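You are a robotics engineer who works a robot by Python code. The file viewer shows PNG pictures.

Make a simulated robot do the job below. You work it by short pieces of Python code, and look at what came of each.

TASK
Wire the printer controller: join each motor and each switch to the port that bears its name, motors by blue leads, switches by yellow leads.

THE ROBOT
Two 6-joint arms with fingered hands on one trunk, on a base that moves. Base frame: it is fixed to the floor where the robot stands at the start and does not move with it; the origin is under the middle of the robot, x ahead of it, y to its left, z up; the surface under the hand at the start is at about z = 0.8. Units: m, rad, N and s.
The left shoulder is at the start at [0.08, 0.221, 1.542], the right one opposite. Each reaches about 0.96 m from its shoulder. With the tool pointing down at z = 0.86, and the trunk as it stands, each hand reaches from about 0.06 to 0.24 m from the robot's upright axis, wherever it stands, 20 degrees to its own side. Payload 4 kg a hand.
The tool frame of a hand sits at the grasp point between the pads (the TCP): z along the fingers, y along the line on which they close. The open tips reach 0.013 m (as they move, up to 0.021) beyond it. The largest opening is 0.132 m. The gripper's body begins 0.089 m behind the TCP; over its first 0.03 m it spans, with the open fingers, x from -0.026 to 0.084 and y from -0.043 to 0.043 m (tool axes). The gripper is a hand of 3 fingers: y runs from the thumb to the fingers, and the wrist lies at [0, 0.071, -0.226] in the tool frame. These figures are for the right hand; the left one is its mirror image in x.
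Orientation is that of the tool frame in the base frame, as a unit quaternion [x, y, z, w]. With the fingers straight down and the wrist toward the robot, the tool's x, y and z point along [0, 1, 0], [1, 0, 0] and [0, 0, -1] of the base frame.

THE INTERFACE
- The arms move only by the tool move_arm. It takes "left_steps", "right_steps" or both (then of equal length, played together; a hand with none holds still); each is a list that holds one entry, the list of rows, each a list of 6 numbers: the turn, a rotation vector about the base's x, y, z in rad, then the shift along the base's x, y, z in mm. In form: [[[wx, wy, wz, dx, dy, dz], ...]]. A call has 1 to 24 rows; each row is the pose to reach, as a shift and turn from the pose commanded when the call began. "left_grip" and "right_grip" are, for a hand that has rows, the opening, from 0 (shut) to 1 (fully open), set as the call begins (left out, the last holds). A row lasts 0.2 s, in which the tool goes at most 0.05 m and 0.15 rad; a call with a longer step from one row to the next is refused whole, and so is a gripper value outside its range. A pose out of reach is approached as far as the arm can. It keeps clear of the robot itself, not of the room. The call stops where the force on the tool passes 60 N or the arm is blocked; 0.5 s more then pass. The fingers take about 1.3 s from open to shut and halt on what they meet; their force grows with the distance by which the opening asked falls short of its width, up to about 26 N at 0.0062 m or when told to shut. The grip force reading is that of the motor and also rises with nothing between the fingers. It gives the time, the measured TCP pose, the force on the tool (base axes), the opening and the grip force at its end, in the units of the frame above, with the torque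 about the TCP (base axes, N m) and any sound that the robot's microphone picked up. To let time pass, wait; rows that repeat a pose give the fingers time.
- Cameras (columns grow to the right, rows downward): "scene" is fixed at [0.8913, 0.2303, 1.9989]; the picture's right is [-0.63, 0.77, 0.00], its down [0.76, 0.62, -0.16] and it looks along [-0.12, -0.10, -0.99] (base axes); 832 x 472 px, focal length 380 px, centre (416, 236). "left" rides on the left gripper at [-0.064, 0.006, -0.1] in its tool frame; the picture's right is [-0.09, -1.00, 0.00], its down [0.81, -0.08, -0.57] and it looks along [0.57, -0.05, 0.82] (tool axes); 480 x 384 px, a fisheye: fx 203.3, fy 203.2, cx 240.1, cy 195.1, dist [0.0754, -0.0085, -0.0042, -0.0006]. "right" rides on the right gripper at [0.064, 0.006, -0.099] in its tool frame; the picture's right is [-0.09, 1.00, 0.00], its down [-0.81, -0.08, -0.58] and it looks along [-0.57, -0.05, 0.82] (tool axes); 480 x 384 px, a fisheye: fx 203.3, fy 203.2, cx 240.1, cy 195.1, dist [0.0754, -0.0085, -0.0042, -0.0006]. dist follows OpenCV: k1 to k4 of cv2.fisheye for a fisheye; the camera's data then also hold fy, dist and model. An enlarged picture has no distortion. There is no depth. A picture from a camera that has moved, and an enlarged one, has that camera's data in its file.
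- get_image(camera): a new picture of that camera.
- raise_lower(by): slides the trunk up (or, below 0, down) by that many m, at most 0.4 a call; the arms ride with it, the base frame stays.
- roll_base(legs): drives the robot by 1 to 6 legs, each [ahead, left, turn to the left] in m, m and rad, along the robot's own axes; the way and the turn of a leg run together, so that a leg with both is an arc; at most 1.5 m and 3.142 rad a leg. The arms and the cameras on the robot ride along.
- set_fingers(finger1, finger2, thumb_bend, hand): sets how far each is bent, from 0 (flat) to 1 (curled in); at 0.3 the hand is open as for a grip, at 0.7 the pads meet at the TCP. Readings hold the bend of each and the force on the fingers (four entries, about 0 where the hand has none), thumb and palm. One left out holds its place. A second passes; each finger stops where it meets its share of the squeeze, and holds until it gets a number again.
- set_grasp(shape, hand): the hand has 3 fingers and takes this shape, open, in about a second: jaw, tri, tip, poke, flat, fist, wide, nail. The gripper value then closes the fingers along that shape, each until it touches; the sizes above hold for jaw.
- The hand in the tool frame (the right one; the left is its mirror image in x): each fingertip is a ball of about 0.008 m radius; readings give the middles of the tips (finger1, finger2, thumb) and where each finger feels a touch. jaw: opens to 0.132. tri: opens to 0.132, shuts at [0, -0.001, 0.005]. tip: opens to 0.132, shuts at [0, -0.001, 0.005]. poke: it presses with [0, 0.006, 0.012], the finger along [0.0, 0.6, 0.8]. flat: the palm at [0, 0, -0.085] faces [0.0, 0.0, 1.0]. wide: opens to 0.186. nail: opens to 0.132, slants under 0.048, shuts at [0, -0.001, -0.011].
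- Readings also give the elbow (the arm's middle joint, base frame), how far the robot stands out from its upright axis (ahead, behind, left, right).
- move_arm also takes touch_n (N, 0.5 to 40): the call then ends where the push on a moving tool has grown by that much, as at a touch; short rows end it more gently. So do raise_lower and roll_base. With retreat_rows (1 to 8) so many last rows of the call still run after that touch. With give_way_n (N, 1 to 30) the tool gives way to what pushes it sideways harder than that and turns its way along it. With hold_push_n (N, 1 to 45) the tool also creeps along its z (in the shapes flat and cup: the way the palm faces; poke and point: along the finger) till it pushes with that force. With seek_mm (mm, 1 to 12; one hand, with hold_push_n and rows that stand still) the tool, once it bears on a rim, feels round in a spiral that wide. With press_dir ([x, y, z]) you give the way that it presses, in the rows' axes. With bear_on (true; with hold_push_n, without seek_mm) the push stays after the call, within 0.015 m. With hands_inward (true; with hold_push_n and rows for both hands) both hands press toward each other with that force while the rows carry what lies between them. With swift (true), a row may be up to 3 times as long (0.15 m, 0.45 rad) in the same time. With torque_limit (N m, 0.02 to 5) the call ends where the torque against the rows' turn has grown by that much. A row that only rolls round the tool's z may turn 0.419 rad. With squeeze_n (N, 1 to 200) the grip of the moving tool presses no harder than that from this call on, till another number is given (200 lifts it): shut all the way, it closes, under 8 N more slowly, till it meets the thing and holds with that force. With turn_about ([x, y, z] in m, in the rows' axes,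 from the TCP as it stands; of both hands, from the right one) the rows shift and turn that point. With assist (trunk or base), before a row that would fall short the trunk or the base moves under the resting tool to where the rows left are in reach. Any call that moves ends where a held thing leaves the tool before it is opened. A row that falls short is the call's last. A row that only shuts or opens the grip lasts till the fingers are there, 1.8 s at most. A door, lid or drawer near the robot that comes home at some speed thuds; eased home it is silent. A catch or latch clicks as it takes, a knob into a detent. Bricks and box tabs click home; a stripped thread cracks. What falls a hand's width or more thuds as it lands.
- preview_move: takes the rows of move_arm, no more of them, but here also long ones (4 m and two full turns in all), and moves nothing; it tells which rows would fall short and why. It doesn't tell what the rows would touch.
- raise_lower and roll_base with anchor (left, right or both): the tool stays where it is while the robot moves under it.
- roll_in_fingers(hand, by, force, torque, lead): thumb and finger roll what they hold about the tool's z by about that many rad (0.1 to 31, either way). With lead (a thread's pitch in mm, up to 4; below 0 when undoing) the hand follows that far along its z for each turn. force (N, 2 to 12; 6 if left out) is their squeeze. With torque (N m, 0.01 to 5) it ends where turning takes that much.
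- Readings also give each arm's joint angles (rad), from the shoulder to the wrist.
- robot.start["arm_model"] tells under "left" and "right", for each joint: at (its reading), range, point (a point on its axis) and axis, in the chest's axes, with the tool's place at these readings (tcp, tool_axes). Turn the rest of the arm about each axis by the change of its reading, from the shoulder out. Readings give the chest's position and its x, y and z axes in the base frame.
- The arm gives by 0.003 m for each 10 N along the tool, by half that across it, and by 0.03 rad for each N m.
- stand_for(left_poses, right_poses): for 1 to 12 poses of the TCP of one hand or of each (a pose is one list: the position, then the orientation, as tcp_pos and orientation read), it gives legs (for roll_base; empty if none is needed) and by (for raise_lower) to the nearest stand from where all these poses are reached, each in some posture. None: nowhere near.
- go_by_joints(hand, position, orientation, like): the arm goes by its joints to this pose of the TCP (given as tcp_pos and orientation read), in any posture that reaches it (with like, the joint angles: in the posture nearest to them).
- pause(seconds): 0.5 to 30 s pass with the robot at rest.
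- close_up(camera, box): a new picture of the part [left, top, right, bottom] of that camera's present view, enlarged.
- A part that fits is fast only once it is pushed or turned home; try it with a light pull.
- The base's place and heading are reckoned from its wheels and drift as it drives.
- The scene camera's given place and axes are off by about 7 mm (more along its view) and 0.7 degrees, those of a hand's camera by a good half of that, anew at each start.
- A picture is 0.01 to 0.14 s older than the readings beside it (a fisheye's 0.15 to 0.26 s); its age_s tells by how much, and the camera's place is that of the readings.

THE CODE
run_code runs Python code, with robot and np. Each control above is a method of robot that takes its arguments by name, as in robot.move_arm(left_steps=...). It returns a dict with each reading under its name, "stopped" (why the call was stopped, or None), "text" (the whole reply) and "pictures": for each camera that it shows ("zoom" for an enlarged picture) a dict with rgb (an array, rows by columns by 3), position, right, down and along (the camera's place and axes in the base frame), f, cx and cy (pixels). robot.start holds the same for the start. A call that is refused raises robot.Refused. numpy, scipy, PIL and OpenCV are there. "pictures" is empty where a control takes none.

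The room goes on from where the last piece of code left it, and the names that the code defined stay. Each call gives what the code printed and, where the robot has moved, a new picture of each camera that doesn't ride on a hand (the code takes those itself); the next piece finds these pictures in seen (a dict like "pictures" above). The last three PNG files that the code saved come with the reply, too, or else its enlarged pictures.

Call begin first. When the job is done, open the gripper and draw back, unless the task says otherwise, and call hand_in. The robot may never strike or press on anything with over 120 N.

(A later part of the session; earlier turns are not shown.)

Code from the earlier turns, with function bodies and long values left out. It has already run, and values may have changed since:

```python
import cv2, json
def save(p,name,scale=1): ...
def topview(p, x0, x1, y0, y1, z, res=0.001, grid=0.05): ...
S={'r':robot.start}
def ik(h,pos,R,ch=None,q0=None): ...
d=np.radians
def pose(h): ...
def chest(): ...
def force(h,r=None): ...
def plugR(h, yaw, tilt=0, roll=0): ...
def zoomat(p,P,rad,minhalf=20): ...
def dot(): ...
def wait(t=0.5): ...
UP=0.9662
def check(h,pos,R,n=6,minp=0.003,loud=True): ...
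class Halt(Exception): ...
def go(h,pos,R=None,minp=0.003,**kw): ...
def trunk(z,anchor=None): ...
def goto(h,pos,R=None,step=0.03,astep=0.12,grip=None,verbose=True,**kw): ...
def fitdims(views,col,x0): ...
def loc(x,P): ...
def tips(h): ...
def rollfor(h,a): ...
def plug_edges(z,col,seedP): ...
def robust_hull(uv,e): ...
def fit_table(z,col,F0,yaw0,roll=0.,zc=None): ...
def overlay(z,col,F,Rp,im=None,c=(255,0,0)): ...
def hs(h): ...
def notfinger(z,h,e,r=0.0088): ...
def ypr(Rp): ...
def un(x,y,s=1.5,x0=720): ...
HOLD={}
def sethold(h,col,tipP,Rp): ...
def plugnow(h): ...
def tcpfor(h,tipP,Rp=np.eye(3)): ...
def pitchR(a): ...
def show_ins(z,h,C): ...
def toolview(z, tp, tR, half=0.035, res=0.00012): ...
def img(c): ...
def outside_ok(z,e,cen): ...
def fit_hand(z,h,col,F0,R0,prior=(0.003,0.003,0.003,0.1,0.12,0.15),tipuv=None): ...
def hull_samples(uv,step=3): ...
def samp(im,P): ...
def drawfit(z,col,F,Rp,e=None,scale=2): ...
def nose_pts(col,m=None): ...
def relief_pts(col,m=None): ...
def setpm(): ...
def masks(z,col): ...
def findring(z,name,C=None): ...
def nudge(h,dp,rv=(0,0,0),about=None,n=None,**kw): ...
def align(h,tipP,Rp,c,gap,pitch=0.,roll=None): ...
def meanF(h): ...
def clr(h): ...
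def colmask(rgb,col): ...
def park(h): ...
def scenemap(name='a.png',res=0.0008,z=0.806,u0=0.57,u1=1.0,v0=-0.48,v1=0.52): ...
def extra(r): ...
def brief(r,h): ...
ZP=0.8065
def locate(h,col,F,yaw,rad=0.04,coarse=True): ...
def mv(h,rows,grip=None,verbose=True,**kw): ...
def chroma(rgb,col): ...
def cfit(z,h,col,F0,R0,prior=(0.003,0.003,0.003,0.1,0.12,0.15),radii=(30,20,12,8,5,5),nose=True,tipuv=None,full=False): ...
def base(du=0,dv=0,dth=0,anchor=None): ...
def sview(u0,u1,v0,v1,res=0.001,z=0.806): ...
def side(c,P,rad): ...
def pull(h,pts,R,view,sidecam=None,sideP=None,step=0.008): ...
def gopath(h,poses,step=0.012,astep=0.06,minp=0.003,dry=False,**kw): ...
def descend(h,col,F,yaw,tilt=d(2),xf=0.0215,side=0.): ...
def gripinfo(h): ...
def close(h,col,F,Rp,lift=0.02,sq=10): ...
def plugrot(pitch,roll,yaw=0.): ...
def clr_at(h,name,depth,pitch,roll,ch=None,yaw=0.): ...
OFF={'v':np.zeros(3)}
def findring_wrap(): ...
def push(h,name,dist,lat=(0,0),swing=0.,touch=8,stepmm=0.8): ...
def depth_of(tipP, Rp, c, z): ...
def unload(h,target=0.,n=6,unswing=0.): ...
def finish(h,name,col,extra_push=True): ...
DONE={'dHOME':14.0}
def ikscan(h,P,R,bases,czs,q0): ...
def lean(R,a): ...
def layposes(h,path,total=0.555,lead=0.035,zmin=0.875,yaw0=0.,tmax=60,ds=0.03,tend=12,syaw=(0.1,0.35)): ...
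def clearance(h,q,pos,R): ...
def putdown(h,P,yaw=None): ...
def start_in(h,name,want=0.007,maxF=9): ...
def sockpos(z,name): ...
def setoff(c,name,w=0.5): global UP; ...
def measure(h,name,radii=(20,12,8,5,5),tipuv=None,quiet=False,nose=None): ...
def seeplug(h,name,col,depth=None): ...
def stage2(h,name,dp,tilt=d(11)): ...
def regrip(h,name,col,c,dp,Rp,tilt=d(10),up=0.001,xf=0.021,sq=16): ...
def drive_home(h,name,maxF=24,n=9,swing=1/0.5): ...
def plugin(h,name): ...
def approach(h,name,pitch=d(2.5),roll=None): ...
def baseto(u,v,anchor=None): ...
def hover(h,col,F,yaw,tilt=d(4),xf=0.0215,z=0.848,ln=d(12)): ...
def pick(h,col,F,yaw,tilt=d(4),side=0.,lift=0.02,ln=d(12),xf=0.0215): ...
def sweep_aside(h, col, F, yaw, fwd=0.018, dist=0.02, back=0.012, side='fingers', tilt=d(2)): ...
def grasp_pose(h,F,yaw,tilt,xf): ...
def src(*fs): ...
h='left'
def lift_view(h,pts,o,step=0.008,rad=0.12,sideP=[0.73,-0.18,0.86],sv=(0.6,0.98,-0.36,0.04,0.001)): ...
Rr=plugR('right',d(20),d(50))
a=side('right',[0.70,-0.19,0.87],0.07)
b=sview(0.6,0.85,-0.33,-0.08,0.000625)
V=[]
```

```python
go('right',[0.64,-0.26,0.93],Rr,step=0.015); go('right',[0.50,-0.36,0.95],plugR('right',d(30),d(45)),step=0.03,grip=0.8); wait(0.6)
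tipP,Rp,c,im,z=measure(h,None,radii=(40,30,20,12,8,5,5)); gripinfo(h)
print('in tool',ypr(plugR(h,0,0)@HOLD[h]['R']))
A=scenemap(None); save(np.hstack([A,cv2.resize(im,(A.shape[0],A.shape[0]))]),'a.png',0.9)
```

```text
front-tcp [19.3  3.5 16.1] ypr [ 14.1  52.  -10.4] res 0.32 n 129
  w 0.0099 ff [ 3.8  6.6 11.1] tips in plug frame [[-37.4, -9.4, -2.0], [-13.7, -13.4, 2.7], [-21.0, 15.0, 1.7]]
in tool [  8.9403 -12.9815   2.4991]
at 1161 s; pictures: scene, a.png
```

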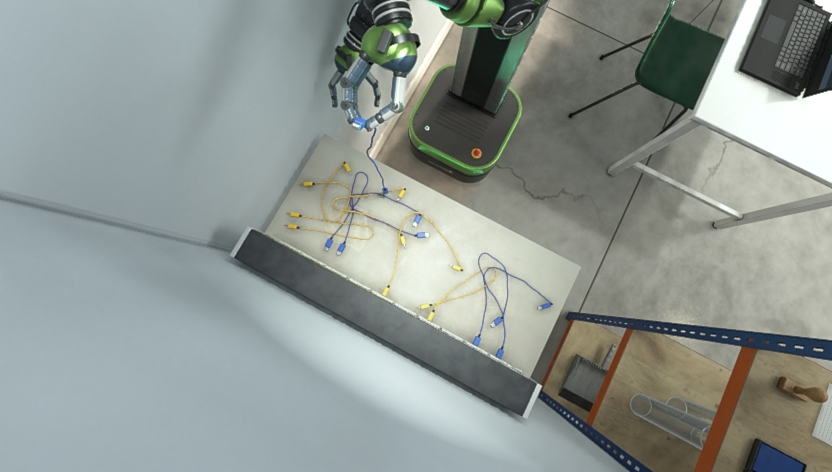

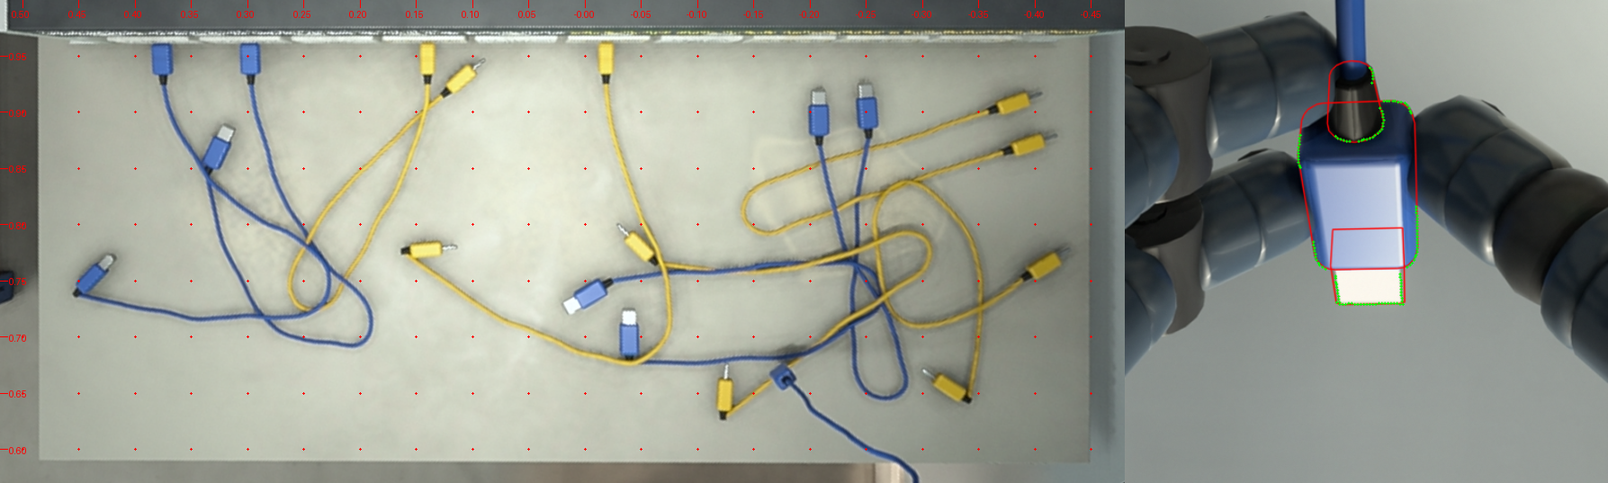

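```python
go(h,[0.71,-0.13,1.415],plugR(h,0,d(66)),step=0.01)
base(0.13,0.14); wait(0.5)
print(pose(h)[0],pose('right')[0])
go(h,[0.86,0.045,1.41],plugR(h,0,d(66)),step=0.008); wait(1.0)
a=side('right',[0.85,0.04,0.86],0.08); b=sview(0.72,0.97,-0.08,0.17,0.000625); save(np.hstack([a,cv2.resize(b,(400,400))]),'a.png',1.5)
```

```text
base [0.1633 0.0244 1.5792]  
[0.8428 0.0099 1.4141] [ 0.6292 -0.2212  0.9497]
at 1169 s; pictures: scene, a.png
```

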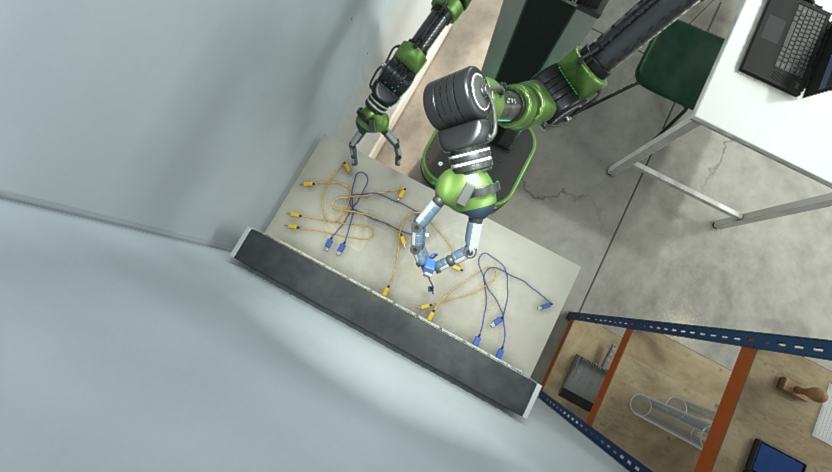

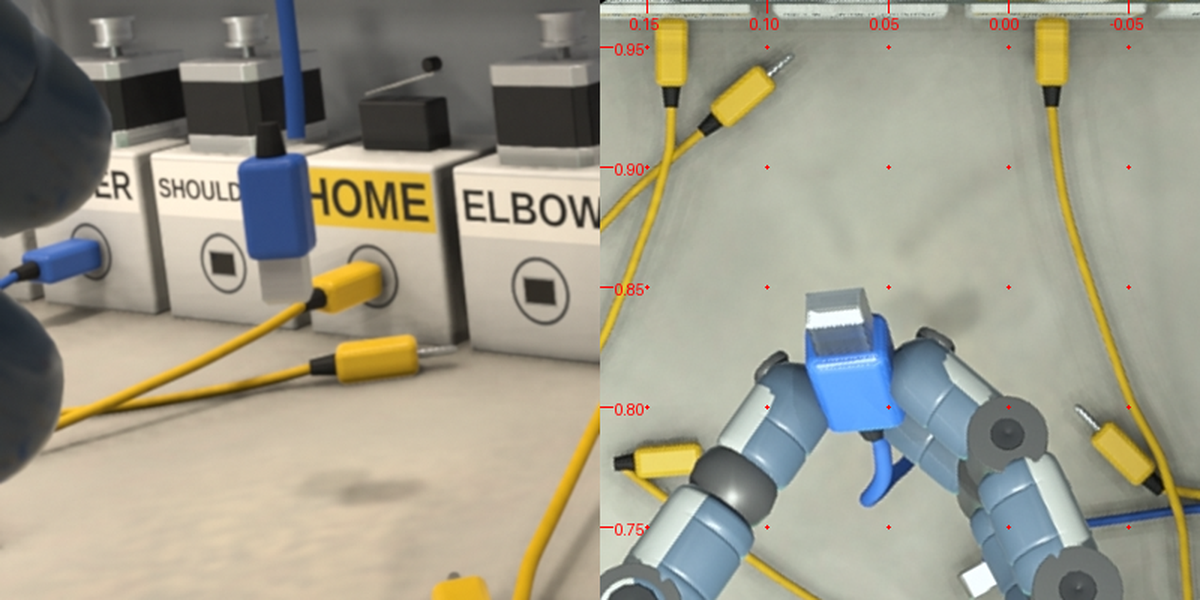

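```python
wait(2)
go(h,[0.87,0.045,1.385],plugR(h,d(-10),d(64)),step=0.005); wait(1.5)
V=[side('right',[0.85,0.04,0.83],0.07)]
for P in ([0.87,0.045,1.362],[0.83,0.04,1.345],[0.79,0.035,1.31]):
    go(h,P,plugR(h,d(-10),d(62)),step=0.005); wait(0.8); V.append(side('right',[0.85,0.04,0.83],0.07))
save(np.hstack(V),'a.png')
```

```text
at 1190 s; pictures: scene, a.png
```

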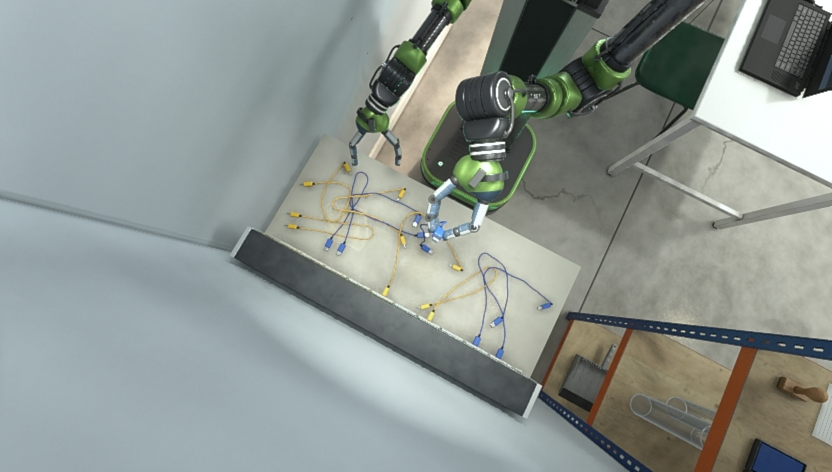

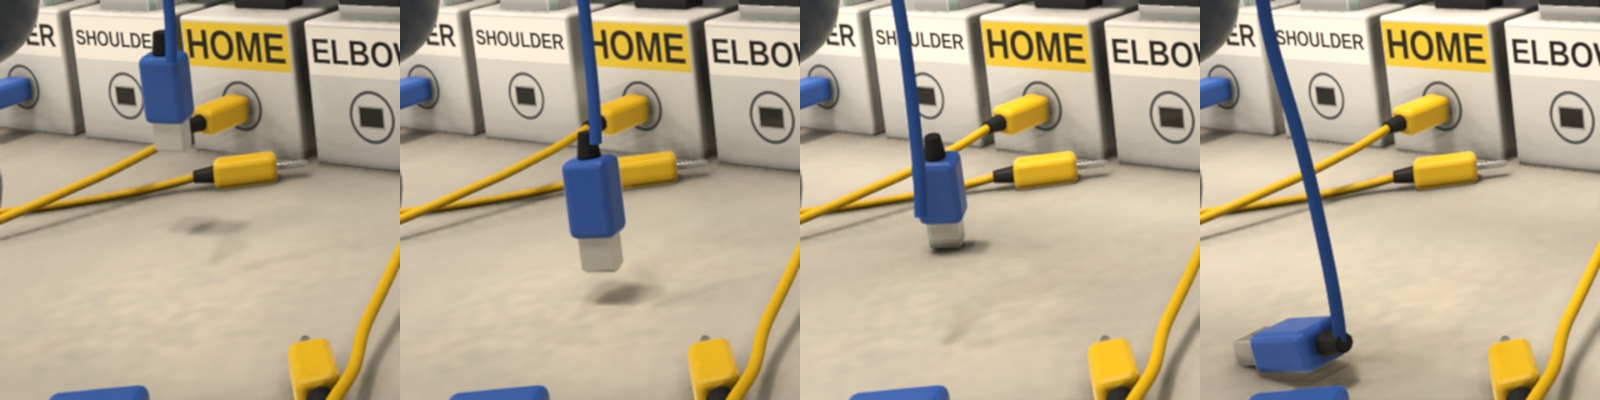

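```python
a=side('right',[0.78,0.02,0.83],0.12); b=sview(0.65,0.97,-0.12,0.2,0.0008); save(np.hstack([a,cv2.resize(b,(400,400))]),'a.png',1.5)
```

```text
at 1190 s; pictures: a.png
```

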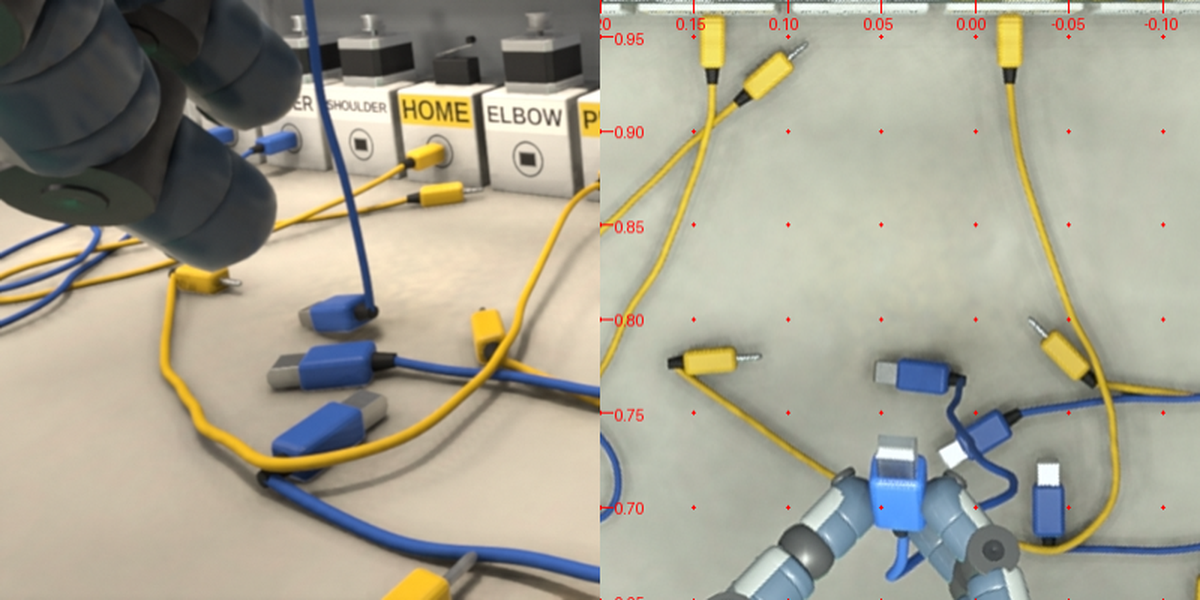

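```python
Rl=plugR(h,d(-10),d(62)); V=[]
for P in ([0.80,0.04,1.347],[0.86,0.05,1.35],[0.915,0.055,1.356],[0.90,0.05,1.35]):
    go(h,P,Rl,step=0.005); wait(1.2); V.append(side('right',[0.85,0.04,0.83],0.09))
save(np.hstack(V),'a.png')
```

```text
at 1206 s; pictures: scene, a.png
```

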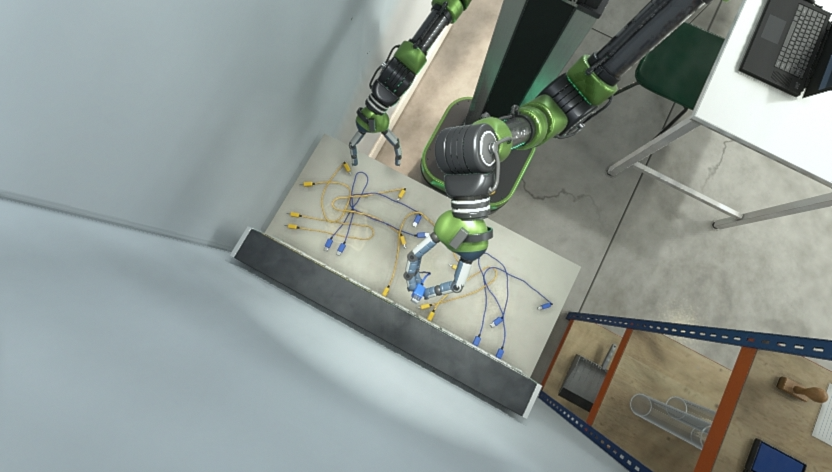

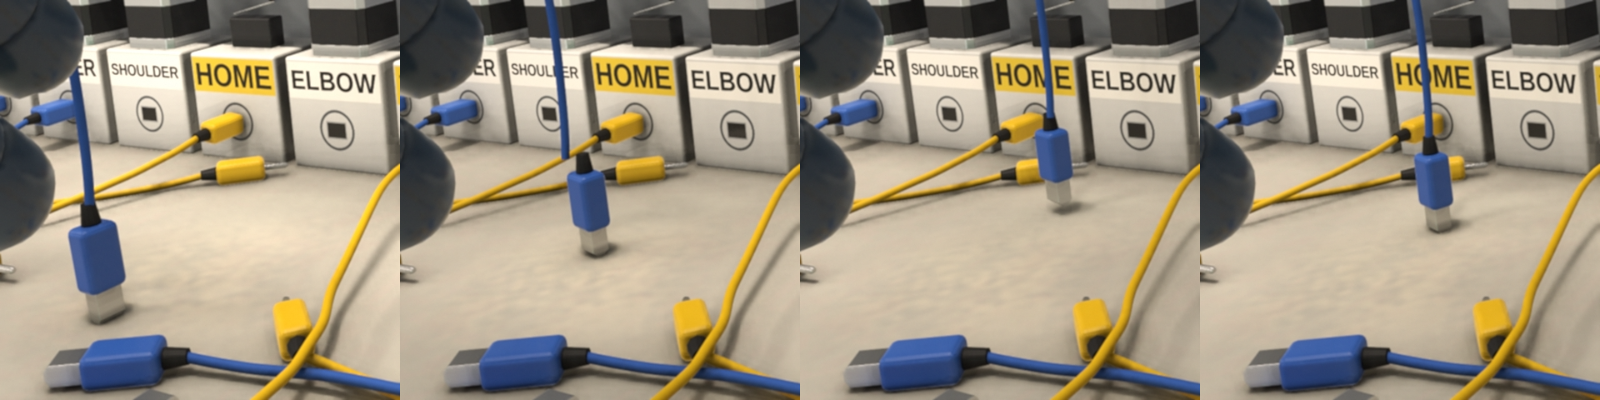

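```python
V=[]
for P in ([0.87,0.047,1.338],[0.83,0.045,1.318],[0.79,0.045,1.29],[0.76,0.05,1.25]):
    go(h,P,Rl,step=0.005); wait(0.8); V.append(side('right',[0.85,0.04,0.83],0.09))
save(np.hstack(V),'a.png')
```

```text
at 1220 s; pictures: scene, a.png
```

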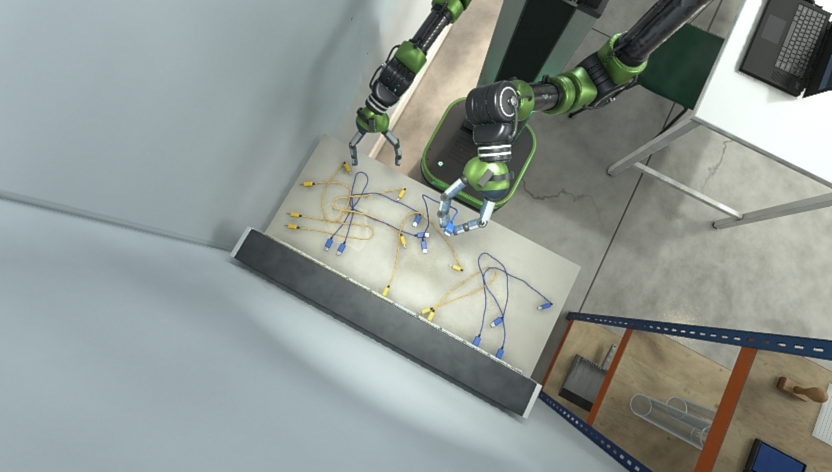

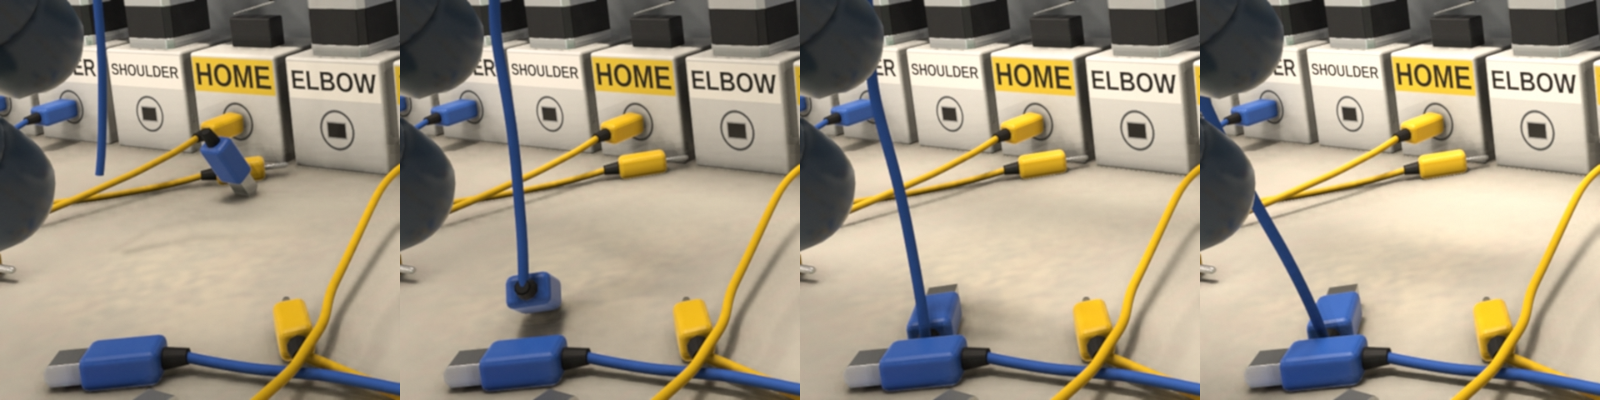

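```python
a=side('right',[0.78,0.02,0.88],0.16); b=sview(0.62,0.98,-0.14,0.22,0.0009); save(np.hstack([a,cv2.resize(b,(400,400))]),'a.png',1.6)
```

```text
at 1220 s; pictures: a.png
```

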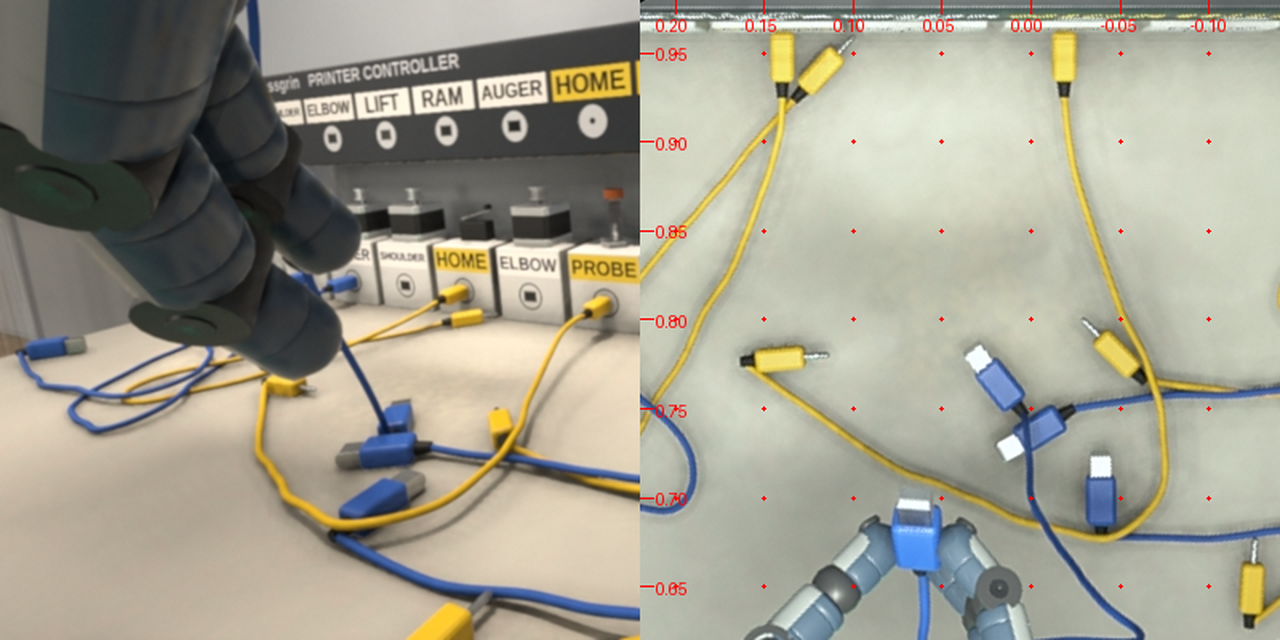

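```python
gopath(h,[([0.78,0.10,1.22],plugR(h,d(0),d(60))),([0.80,0.16,1.15],plugR(h,d(0),d(55))),([0.82,0.20,1.05],plugR(h,d(0),d(42)))],step=0.008)
wait(0.5); a=sview(0.6,0.98,-0.12,0.42,0.0009)
base(0.10,-0.01,anchor='left')
gopath(h,[([0.85,0.21,0.96],plugR(h,d(-4),d(30)))],step=0.008); wait(0.5)
b=sview(0.6,0.98,-0.12,0.42,0.0009); save(np.hstack([a,b]),'a.png'); print(pose('right')[0])
```

```text
base [0.2594 0.0121 1.5807]  
[ 0.7293 -0.2311  0.9495]
at 1235 s; pictures: scene, a.png
```

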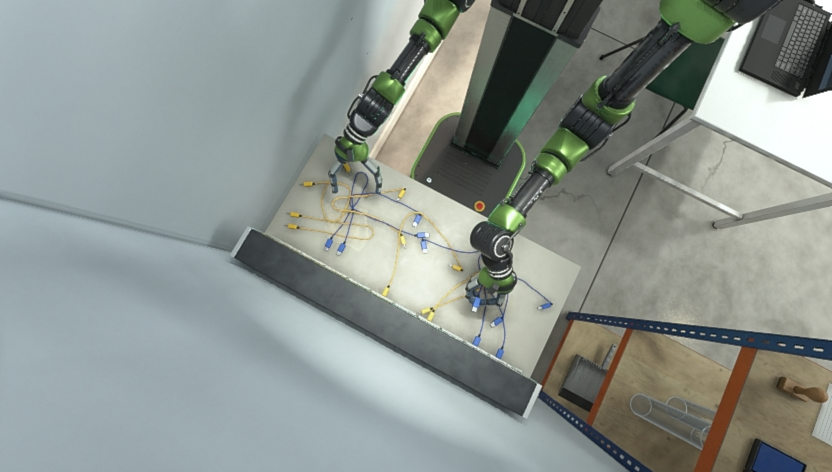

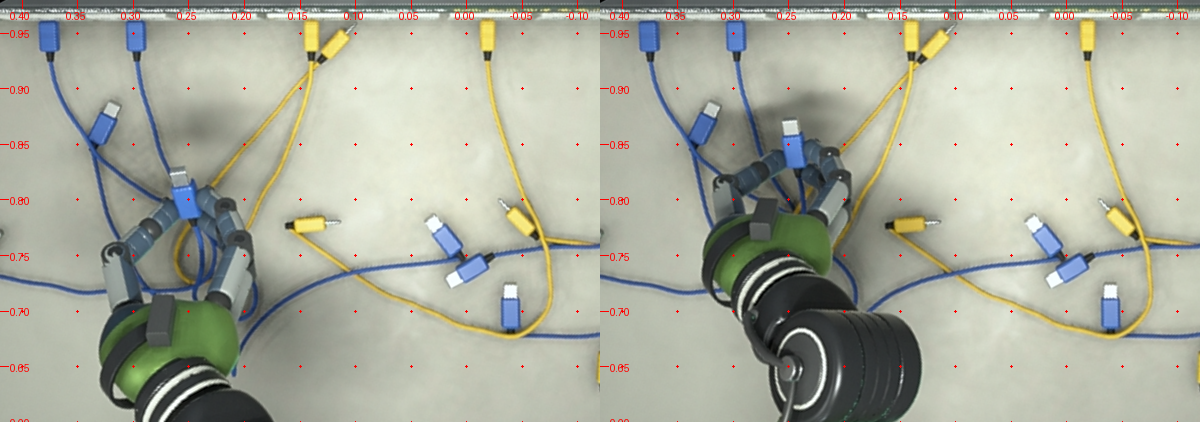

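```python
go('right',[0.66,-0.30,1.04],plugR('right',d(0),d(40)),step=0.04,astep=0.14)
base(0.08,0,anchor='left'); trunk(1.49,anchor='left'); print(pose('right')[0],pose(h)[0])
go(h,[0.87,0.21,0.88],plugR(h,d(-8),d(16)),step=0.008); wait(0.6)
tipP,Rp,c,im,z=measure(h,None,radii=(30,20,12,8,5,5)); gripinfo(h); save(im,'a.png')
print(clr_at(h,'dSHOULDER',0.007,d(1),0))
```

```text
base [0.3374 0.0086 1.5798]  
[ 0.741  -0.303   0.9512] [0.851  0.2087 0.9596]
front-tcp [26.  -0.5 -4.3] ypr [0.6 2.3 0.1] res 0.49 n 150
  w 0.0099 ff [ 3.6  6.6 10.8] tips in plug frame [[-38.1, -7.3, -2.5], [-14.7, -13.0, 2.6], [-22.1, 15.4, 1.4]]
(np.float64(14.949696066399516), np.float64(5.027436009761909e-09), 0.7340163708104499)
at 1244 s; pictures: scene, a.png
```

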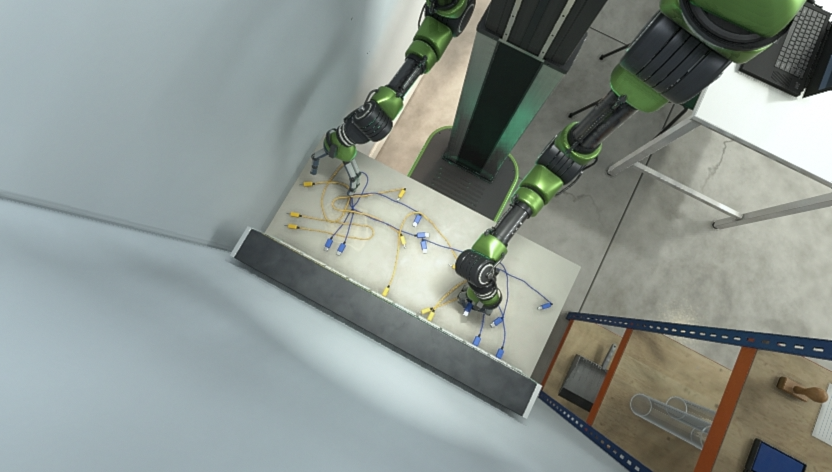

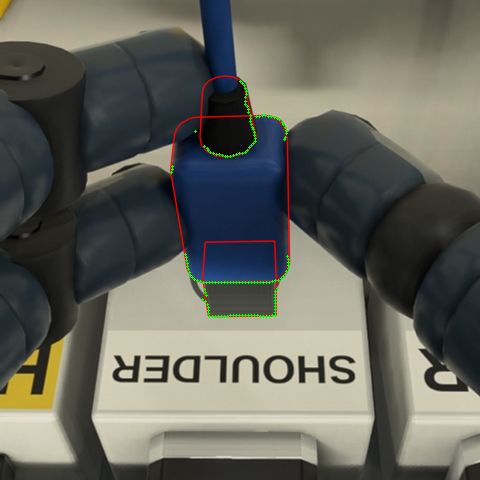

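```python
plugin('left','dSHOULDER'); print(DONE)
```

```text
front-tcp [25.3 -1.1 -5.1] ypr [-0.5  1.4  0.1] res 0.44 n 173 | ring r 11.58 n 120 off [  4.8 -12.6  -0.9] | tip-sock [-20.9  10.   -0.4]
socket far from expected
front-tcp [25.7 -1.2 -6. ] ypr [-0.1  0.8  0.3] res 0.23 n 175 | ring r 11.63 n 87 off [  6.3 -12.1  -1.5] | tip-sock [-3.3 -0.2  0.7]
  F [-2.5 -0.3 -0.4] clear 18.2
  depth 3.1 ypr [-0.1  1.6  0.3] tip-sock [ 2.1 -0.   0.8]
  F [-3.5  0.1 -0.6] clear 14.6
  depth 6.0 ypr [-0.   1.8  0.2] tip-sock [ 4.9 -0.2  0.9]
  F [-4.7  1.4 -0.5] clear 13.6
  depth 6.6 ypr [ 0.4  1.7 -0.2] tip-sock [ 5.7 -0.2  0.8]
  F [-8.2  0.2  0.9] clear 13.3
  depth 7.3 ypr [ 0.2  2.2 -0. ] tip-sock [ 6.5 -0.2  0.8]
  in socket: depth 7.6 of 12.6 ypr [-0.3  1.2  0.6] res 0.31 ring n 84
  in socket: depth 7.4 of 12.6 ypr [-0.7  1.3 -1.8] res 0.46 ring n 83
  regrip error [ 0.3 -1.2 -1.4]
  F after closing [-1.5 -0.5  0.7]
  w 0.0137 ff [ 6.1  6.2 11.2] tips in plug frame [[-33.3, -9.6, -2.5], [-10.7, -15.7, 1.6], [-16.1, 13.4, 1.0]]
  F [-7.3  1.1 -0.1] clear 10.3
  depth 7.2 ypr [ 0.8  2.  -0. ] snap False
  F [-9.  -0.5  0.7] clear 9.6
  depth 7.5 ypr [0.5 1.7 0.2] snap False
  F [-13.8  -0.1   0.5] clear 9.8
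  depth 8.3 ypr [ 0.6  2.2 -0.4] snap False
['heard: snap']
  F [-12.    0.    1.8] clear 6.0
  depth 12.0 ypr [0.7 1.7 0.5] snap True
  F [-12.4   0.6   2. ] clear 5.8
  depth 12.2 ypr [0.4 1.  0.6] snap False
  pull test [3.8 0.3 0.1]
  in socket: depth 12.6 of 12.6 ypr [ 0.2 -0.2 -1.1] res 0.39 ring n 68
{'dHOME': 14.0, 'dPROBE': np.float64(13.9), 'dLIFT': np.float64(12.2), 'dAUGER': np.float64(12.5), 'dSHOULDER': np.float64(12.6)}
at 1288 s; pictures: scene, a.png
```

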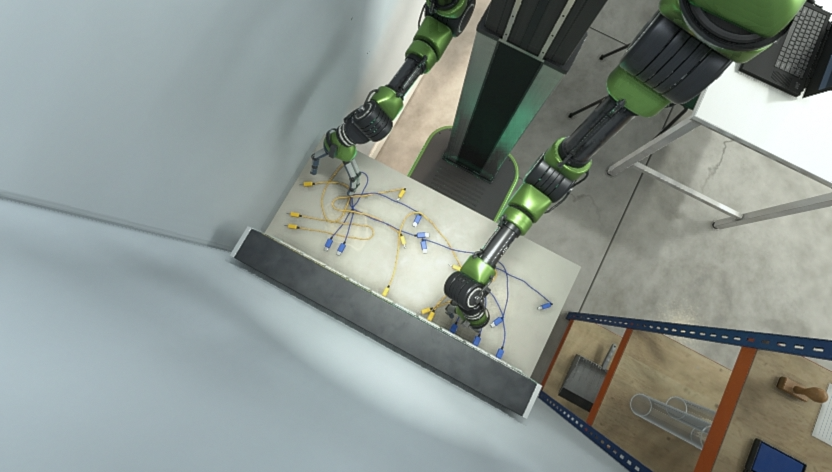

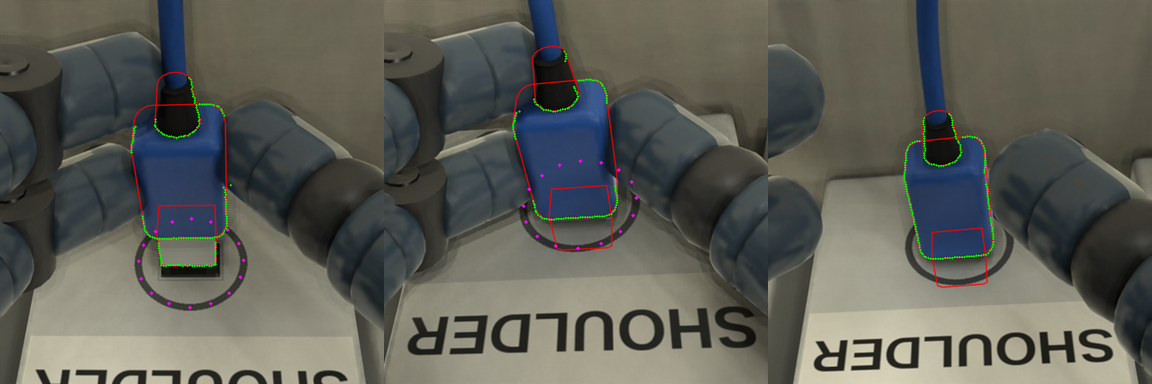

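```python
print(OFF,UP)
go(h,[0.80,0.22,0.93],plugR(h,0,d(25)),step=0.03); go(h,[0.68,0.36,0.95],plugR(h,0,d(32)),step=0.04)
trunk(1.56); wait(0.5); scenemap()
```

```text
{'v': array([ 0.0047, -0.0117, -0.0007])} 0.9709268619849037
["left hand out of reach, approached as far as the arm can: row 5 (row 5: the arm would meet the robot's body; short by 0.037 m and 0.017 rad)"]
  goto err 0.0373 0.026
at 1294 s; pictures: scene, a.png
```

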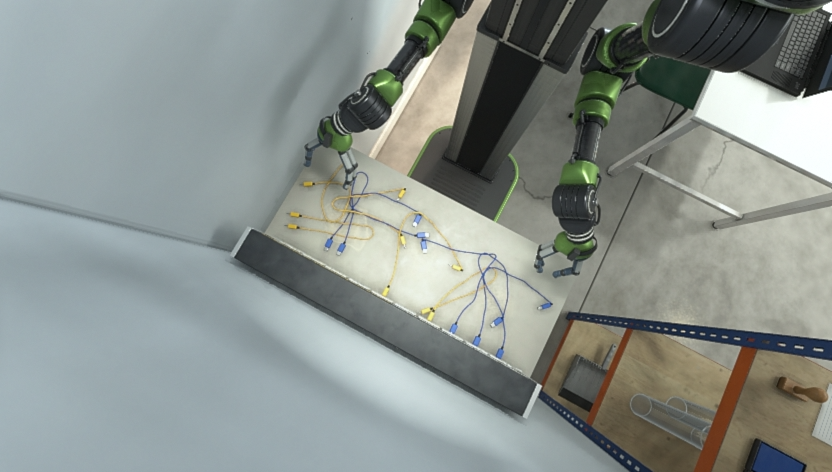

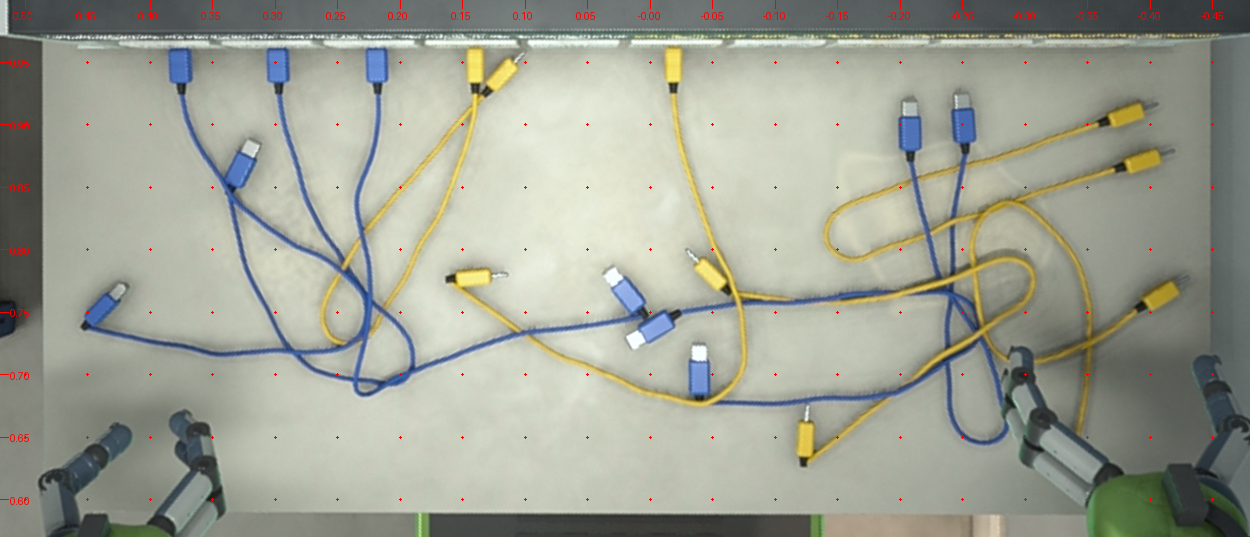

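```python
go('right',[0.80,-0.23,0.92],plugR('right',0,d(8)),step=0.04,astep=0.14,grip=1.0); wait(0.7)
p=img('right'); z=zoomat(p,[0.745,-0.24,0.81],0.09); a=topview(z,0.65,0.83,-0.33,-0.15,0.808,0.00025)
z=zoomat(p,[0.74,-0.13,0.81],0.1); b=topview(z,0.65,0.83,-0.22,-0.04,0.808,0.00025)
save(np.hstack([b,a]),'a.png')
```

```text
at 1296 s; pictures: scene, a.png
```

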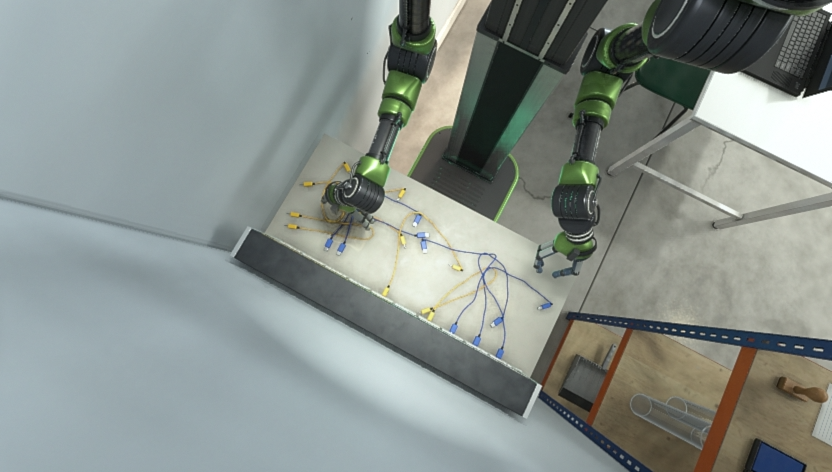

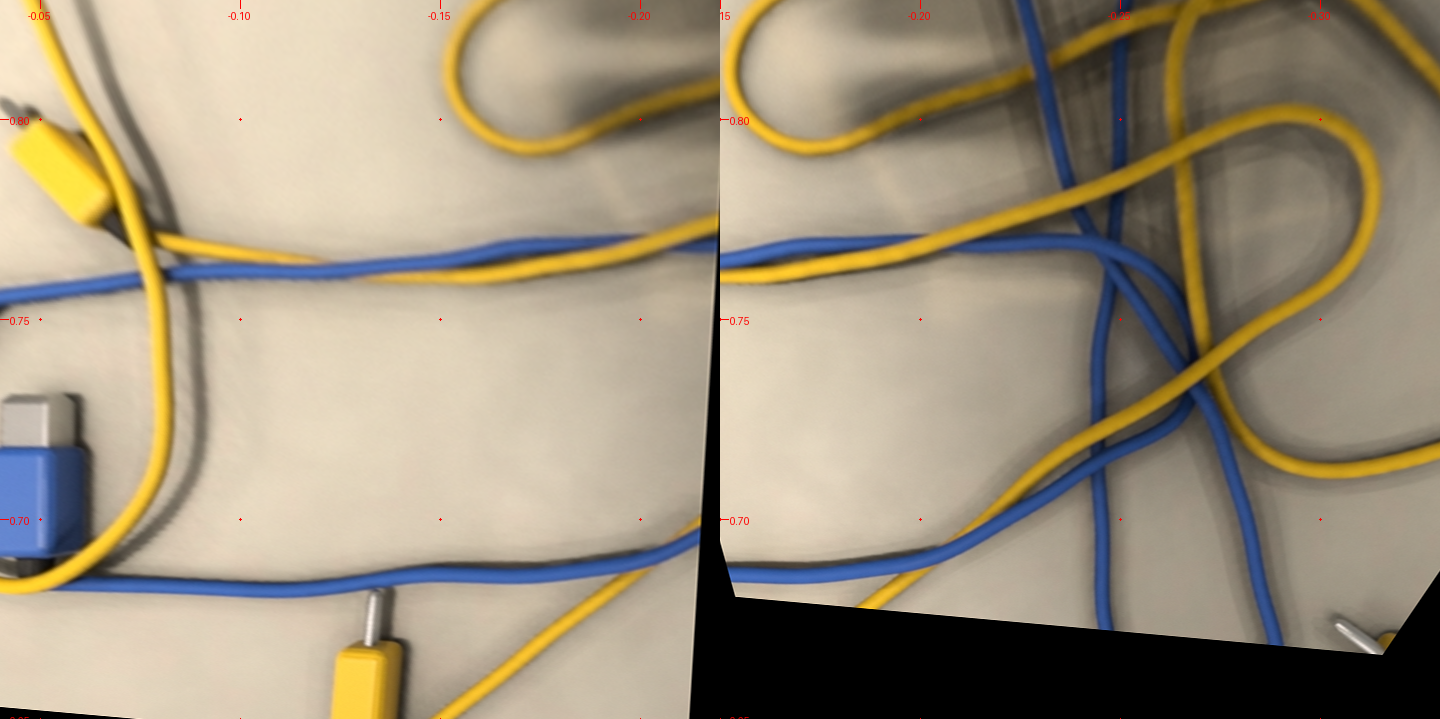

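```python
import time
def park(h,grip=0.2):
    s=1 if h=='left' else -1; c=chest()[0]
    p,R=pose(h)
    if p[2]<0.87: go(h,[min(p[0],0.88),p[1],0.88],R,minp=-1)
    go(h,[c[0]+0.335,c[1]+s*0.27,c[2]-0.58],plugR(h,0,d(20)),step=0.045,astep=0.14,grip=grip)
def stance(h,poses,bus=(0.39,0.34,0.29,0.24,0.18,0.12,0.06),bvs=(-0.12,0.0,0.1),czs=(1.48,1.53,1.58),want=0.3,top=4):
    c=chest()[0]; q0=np.array(S['r'][h+'_joint angles']); cand=[(c[0],c[1],c[2])]+[(a,b,z) for a in bus for b in bvs for z in czs]
    cand.sort(key=lambda x:np.hypot(x[0]-c[0],x[1]-c[1])+0.5*abs(x[2]-c[2])); out=[]; good=0
    for x in cand:
        mm=9; q=q0
        for P,R in poses:
            q,e,m=ik(h,np.array(P,float),R,(np.array(x),np.eye(3)),q)
            mm=min(mm,m if e<0.0005 else -e)
            if mm<0.1: break
        out.append((mm,x)); good+=mm>want
        if good>=top: break
    ok=[o for o in out if o[0]>want] or sorted(out,reverse=True)[:top]
    print(' | '.join('%.2f @ %.2f %.2f %.2f'%(m,*x) for m,x in ok)); return ok[0][1]
def pickposes(h,F,yaw,tilt=d(4),ln=d(12),xf=0.0215):
    P,R=grasp_pose(h,np.array([F[0],F[1],ZP])+OFF['v']*[1,1,0],yaw,tilt,xf)
    return [([P[0],P[1],0.873],lean(R,ln)),([P[0],P[1],0.848],R),([P[0],P[1],0.812],R)]
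def stand(x):
    c=chest()[0]
    if x[2]>c[2]: trunk(x[2])
    if np.hypot(x[0]-c[0],x[1]-c[1])>0.012: baseto(x[0],x[1])
    trunk(x[2])
park('right')
t=time.time(); x=stance('left',pickposes('left',[0.776,0.026],d(35))); print(time.time()-t)
x=stance('left',pickposes('left',[0.65,0.42],d(70)))
x=stance('left',pickposes('left',[0.776,0.026],d(35))+pickposes('left',[0.65,0.42],d(70))); dot()
```

```text
0.31 @ 0.29 -0.12 1.58
4.461243152618408
0.32 @ 0.34 0.00 1.58 | 0.37 @ 0.39 0.00 1.58 | 0.49 @ 0.34 -0.12 1.58 | 0.36 @ 0.34 -0.12 1.53
0.31 @ 0.29 -0.12 1.58
at 1299 s; pictures: scene, dot.png
```

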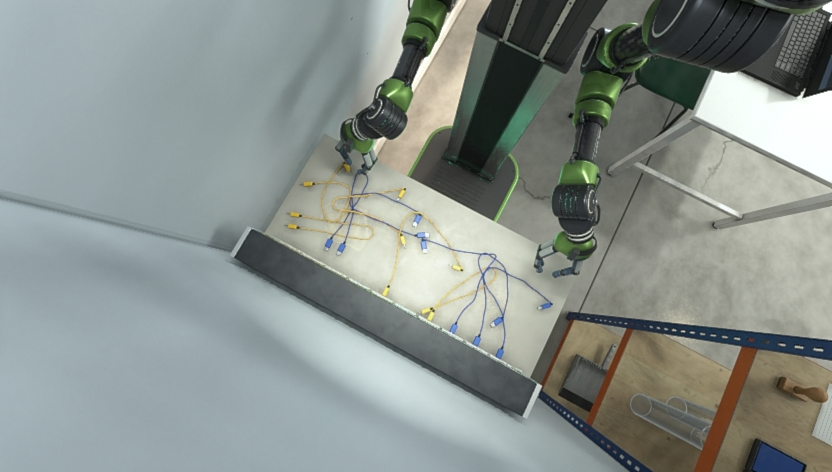

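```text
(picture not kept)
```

```python
stand((0.29,-0.11,1.58)); h='left'
go(h,[0.74,0.08,0.92],plugR(h,d(25),d(22)),step=0.045,astep=0.14)
F,yaw,im0=hover(h,'b',[0.776,0.026],d(35),xf=0.014)
p=img(h); z=zoomat(p,F-[0.015,0.01,0],0.06); save(np.hstack([im0,z['rgb']]),'a.png')
```

```text
base [ 0.2867 -0.114   1.5782]  
  plug [0.7793 0.0143 0.8056] [38.  -3.7 -2.1] res 0.39 n 236
at 1307 s; pictures: scene, a.png
```

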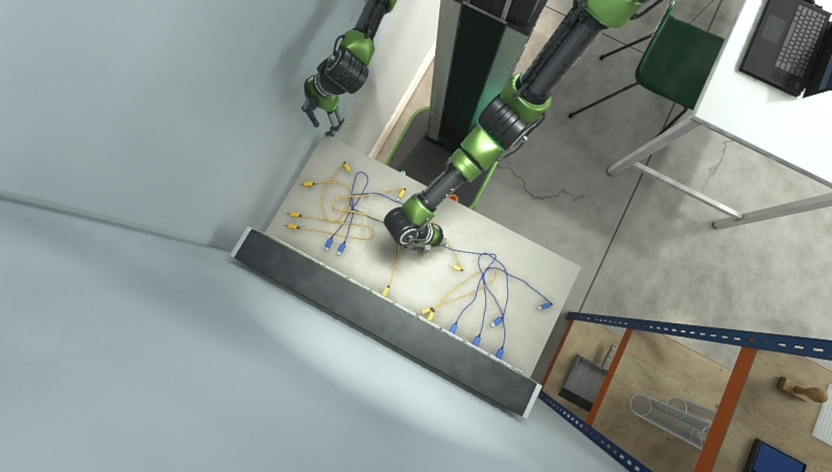

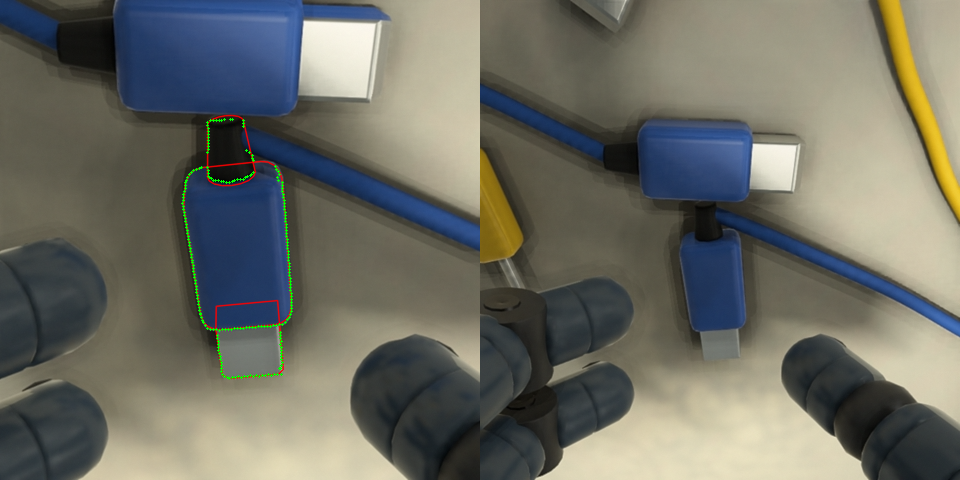

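```python
F,Rp,im1=descend(h,'b',F,yaw,tilt=d(4),xf=0.014)
if tips(h)[:,2].min()>0.8125: save(im1,'a.png'); raise Halt('stopped high')
tipP,Rp,c,im2,z=close(h,'b',F,Rp,lift=0.03)
save(np.hstack([im1,im2]),'a.png')
```

```text
plug [0.7787 0.0143 0.806 ] [38.3 -1.9 -0.8] res 0.47 n 256
left pos [0.7691 0.0048 0.8166] F [ 0.5 -0.5  0.9] w 0.0228 g 0.1 stop=stopped in row 15 (left hand): the force on the tool changed 
  tip heights [0.8108 0.8113 0.8099] ff [0.0, 0.1, 0.0, 0.0, 2.7, 0.0] F [-0.7  0.1  2.5]
  plug [0.7794 0.0144 0.8062] [38.3 -1.1 -0.5] res 0.50 n 246
  plug front in tool [14.4 -2.5  9.8] tips y [ 0.0192  0.0194 -0.0204]
front-tcp [12.9  9.1 -8.7] ypr [32.  -1.3  1.5] res 0.49 n 196
  w 0.0146 ff [5.  4.7 9.4] tips in plug frame [[-27.5, -14.7, 3.0], [-3.5, -15.9, 4.9], [-15.2, 13.6, 4.2]]
at 1319 s; pictures: scene, a.png
```

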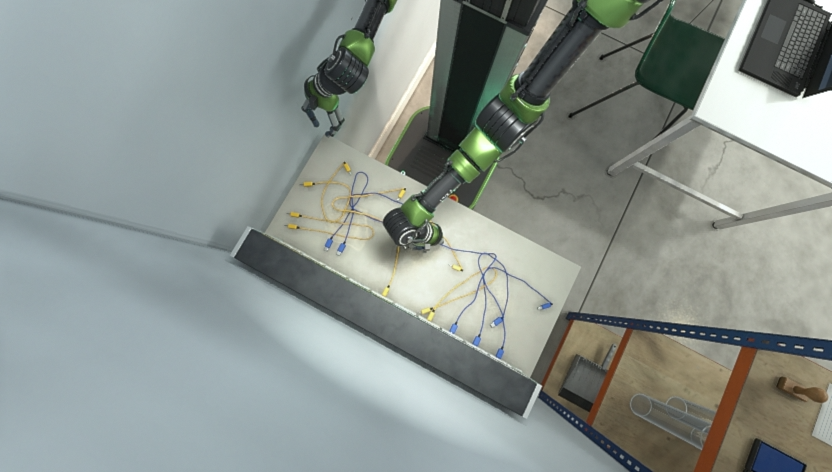

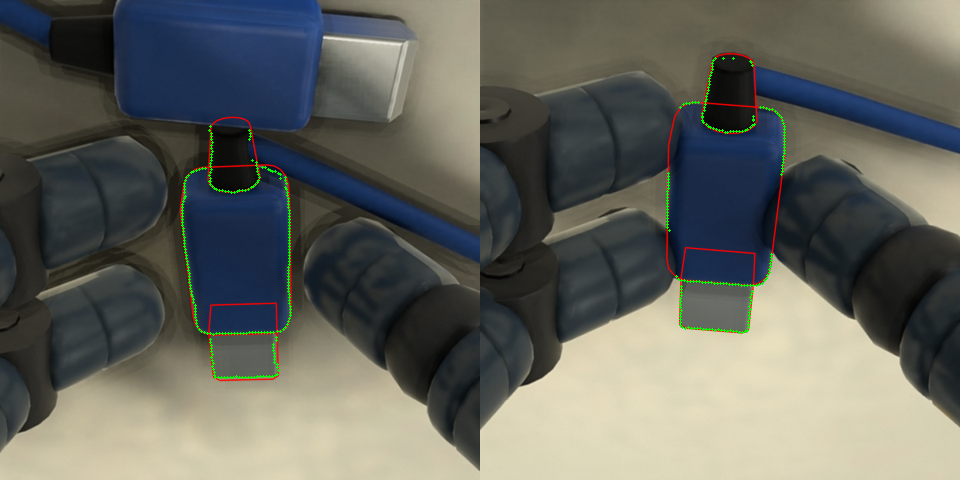

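```python
path=[([0.76,0.04,0.90],lean(plugR(h,d(35),d(4)),d(15))),([0.72,0.14,0.98],lean(plugR(h,d(40),d(4)),d(32))),([0.69,0.26,0.99],lean(plugR(h,d(50),d(4)),d(32))),([0.66,0.36,0.93],lean(plugR(h,d(55),d(4)),d(20))),([0.65,0.40,0.86],lean(plugR(h,d(55),d(4)),d(5)))]
gopath(h,path,step=0.01); wait(0.6); scenemap()
```

```text
at 1333 s; pictures: scene, a.png
```

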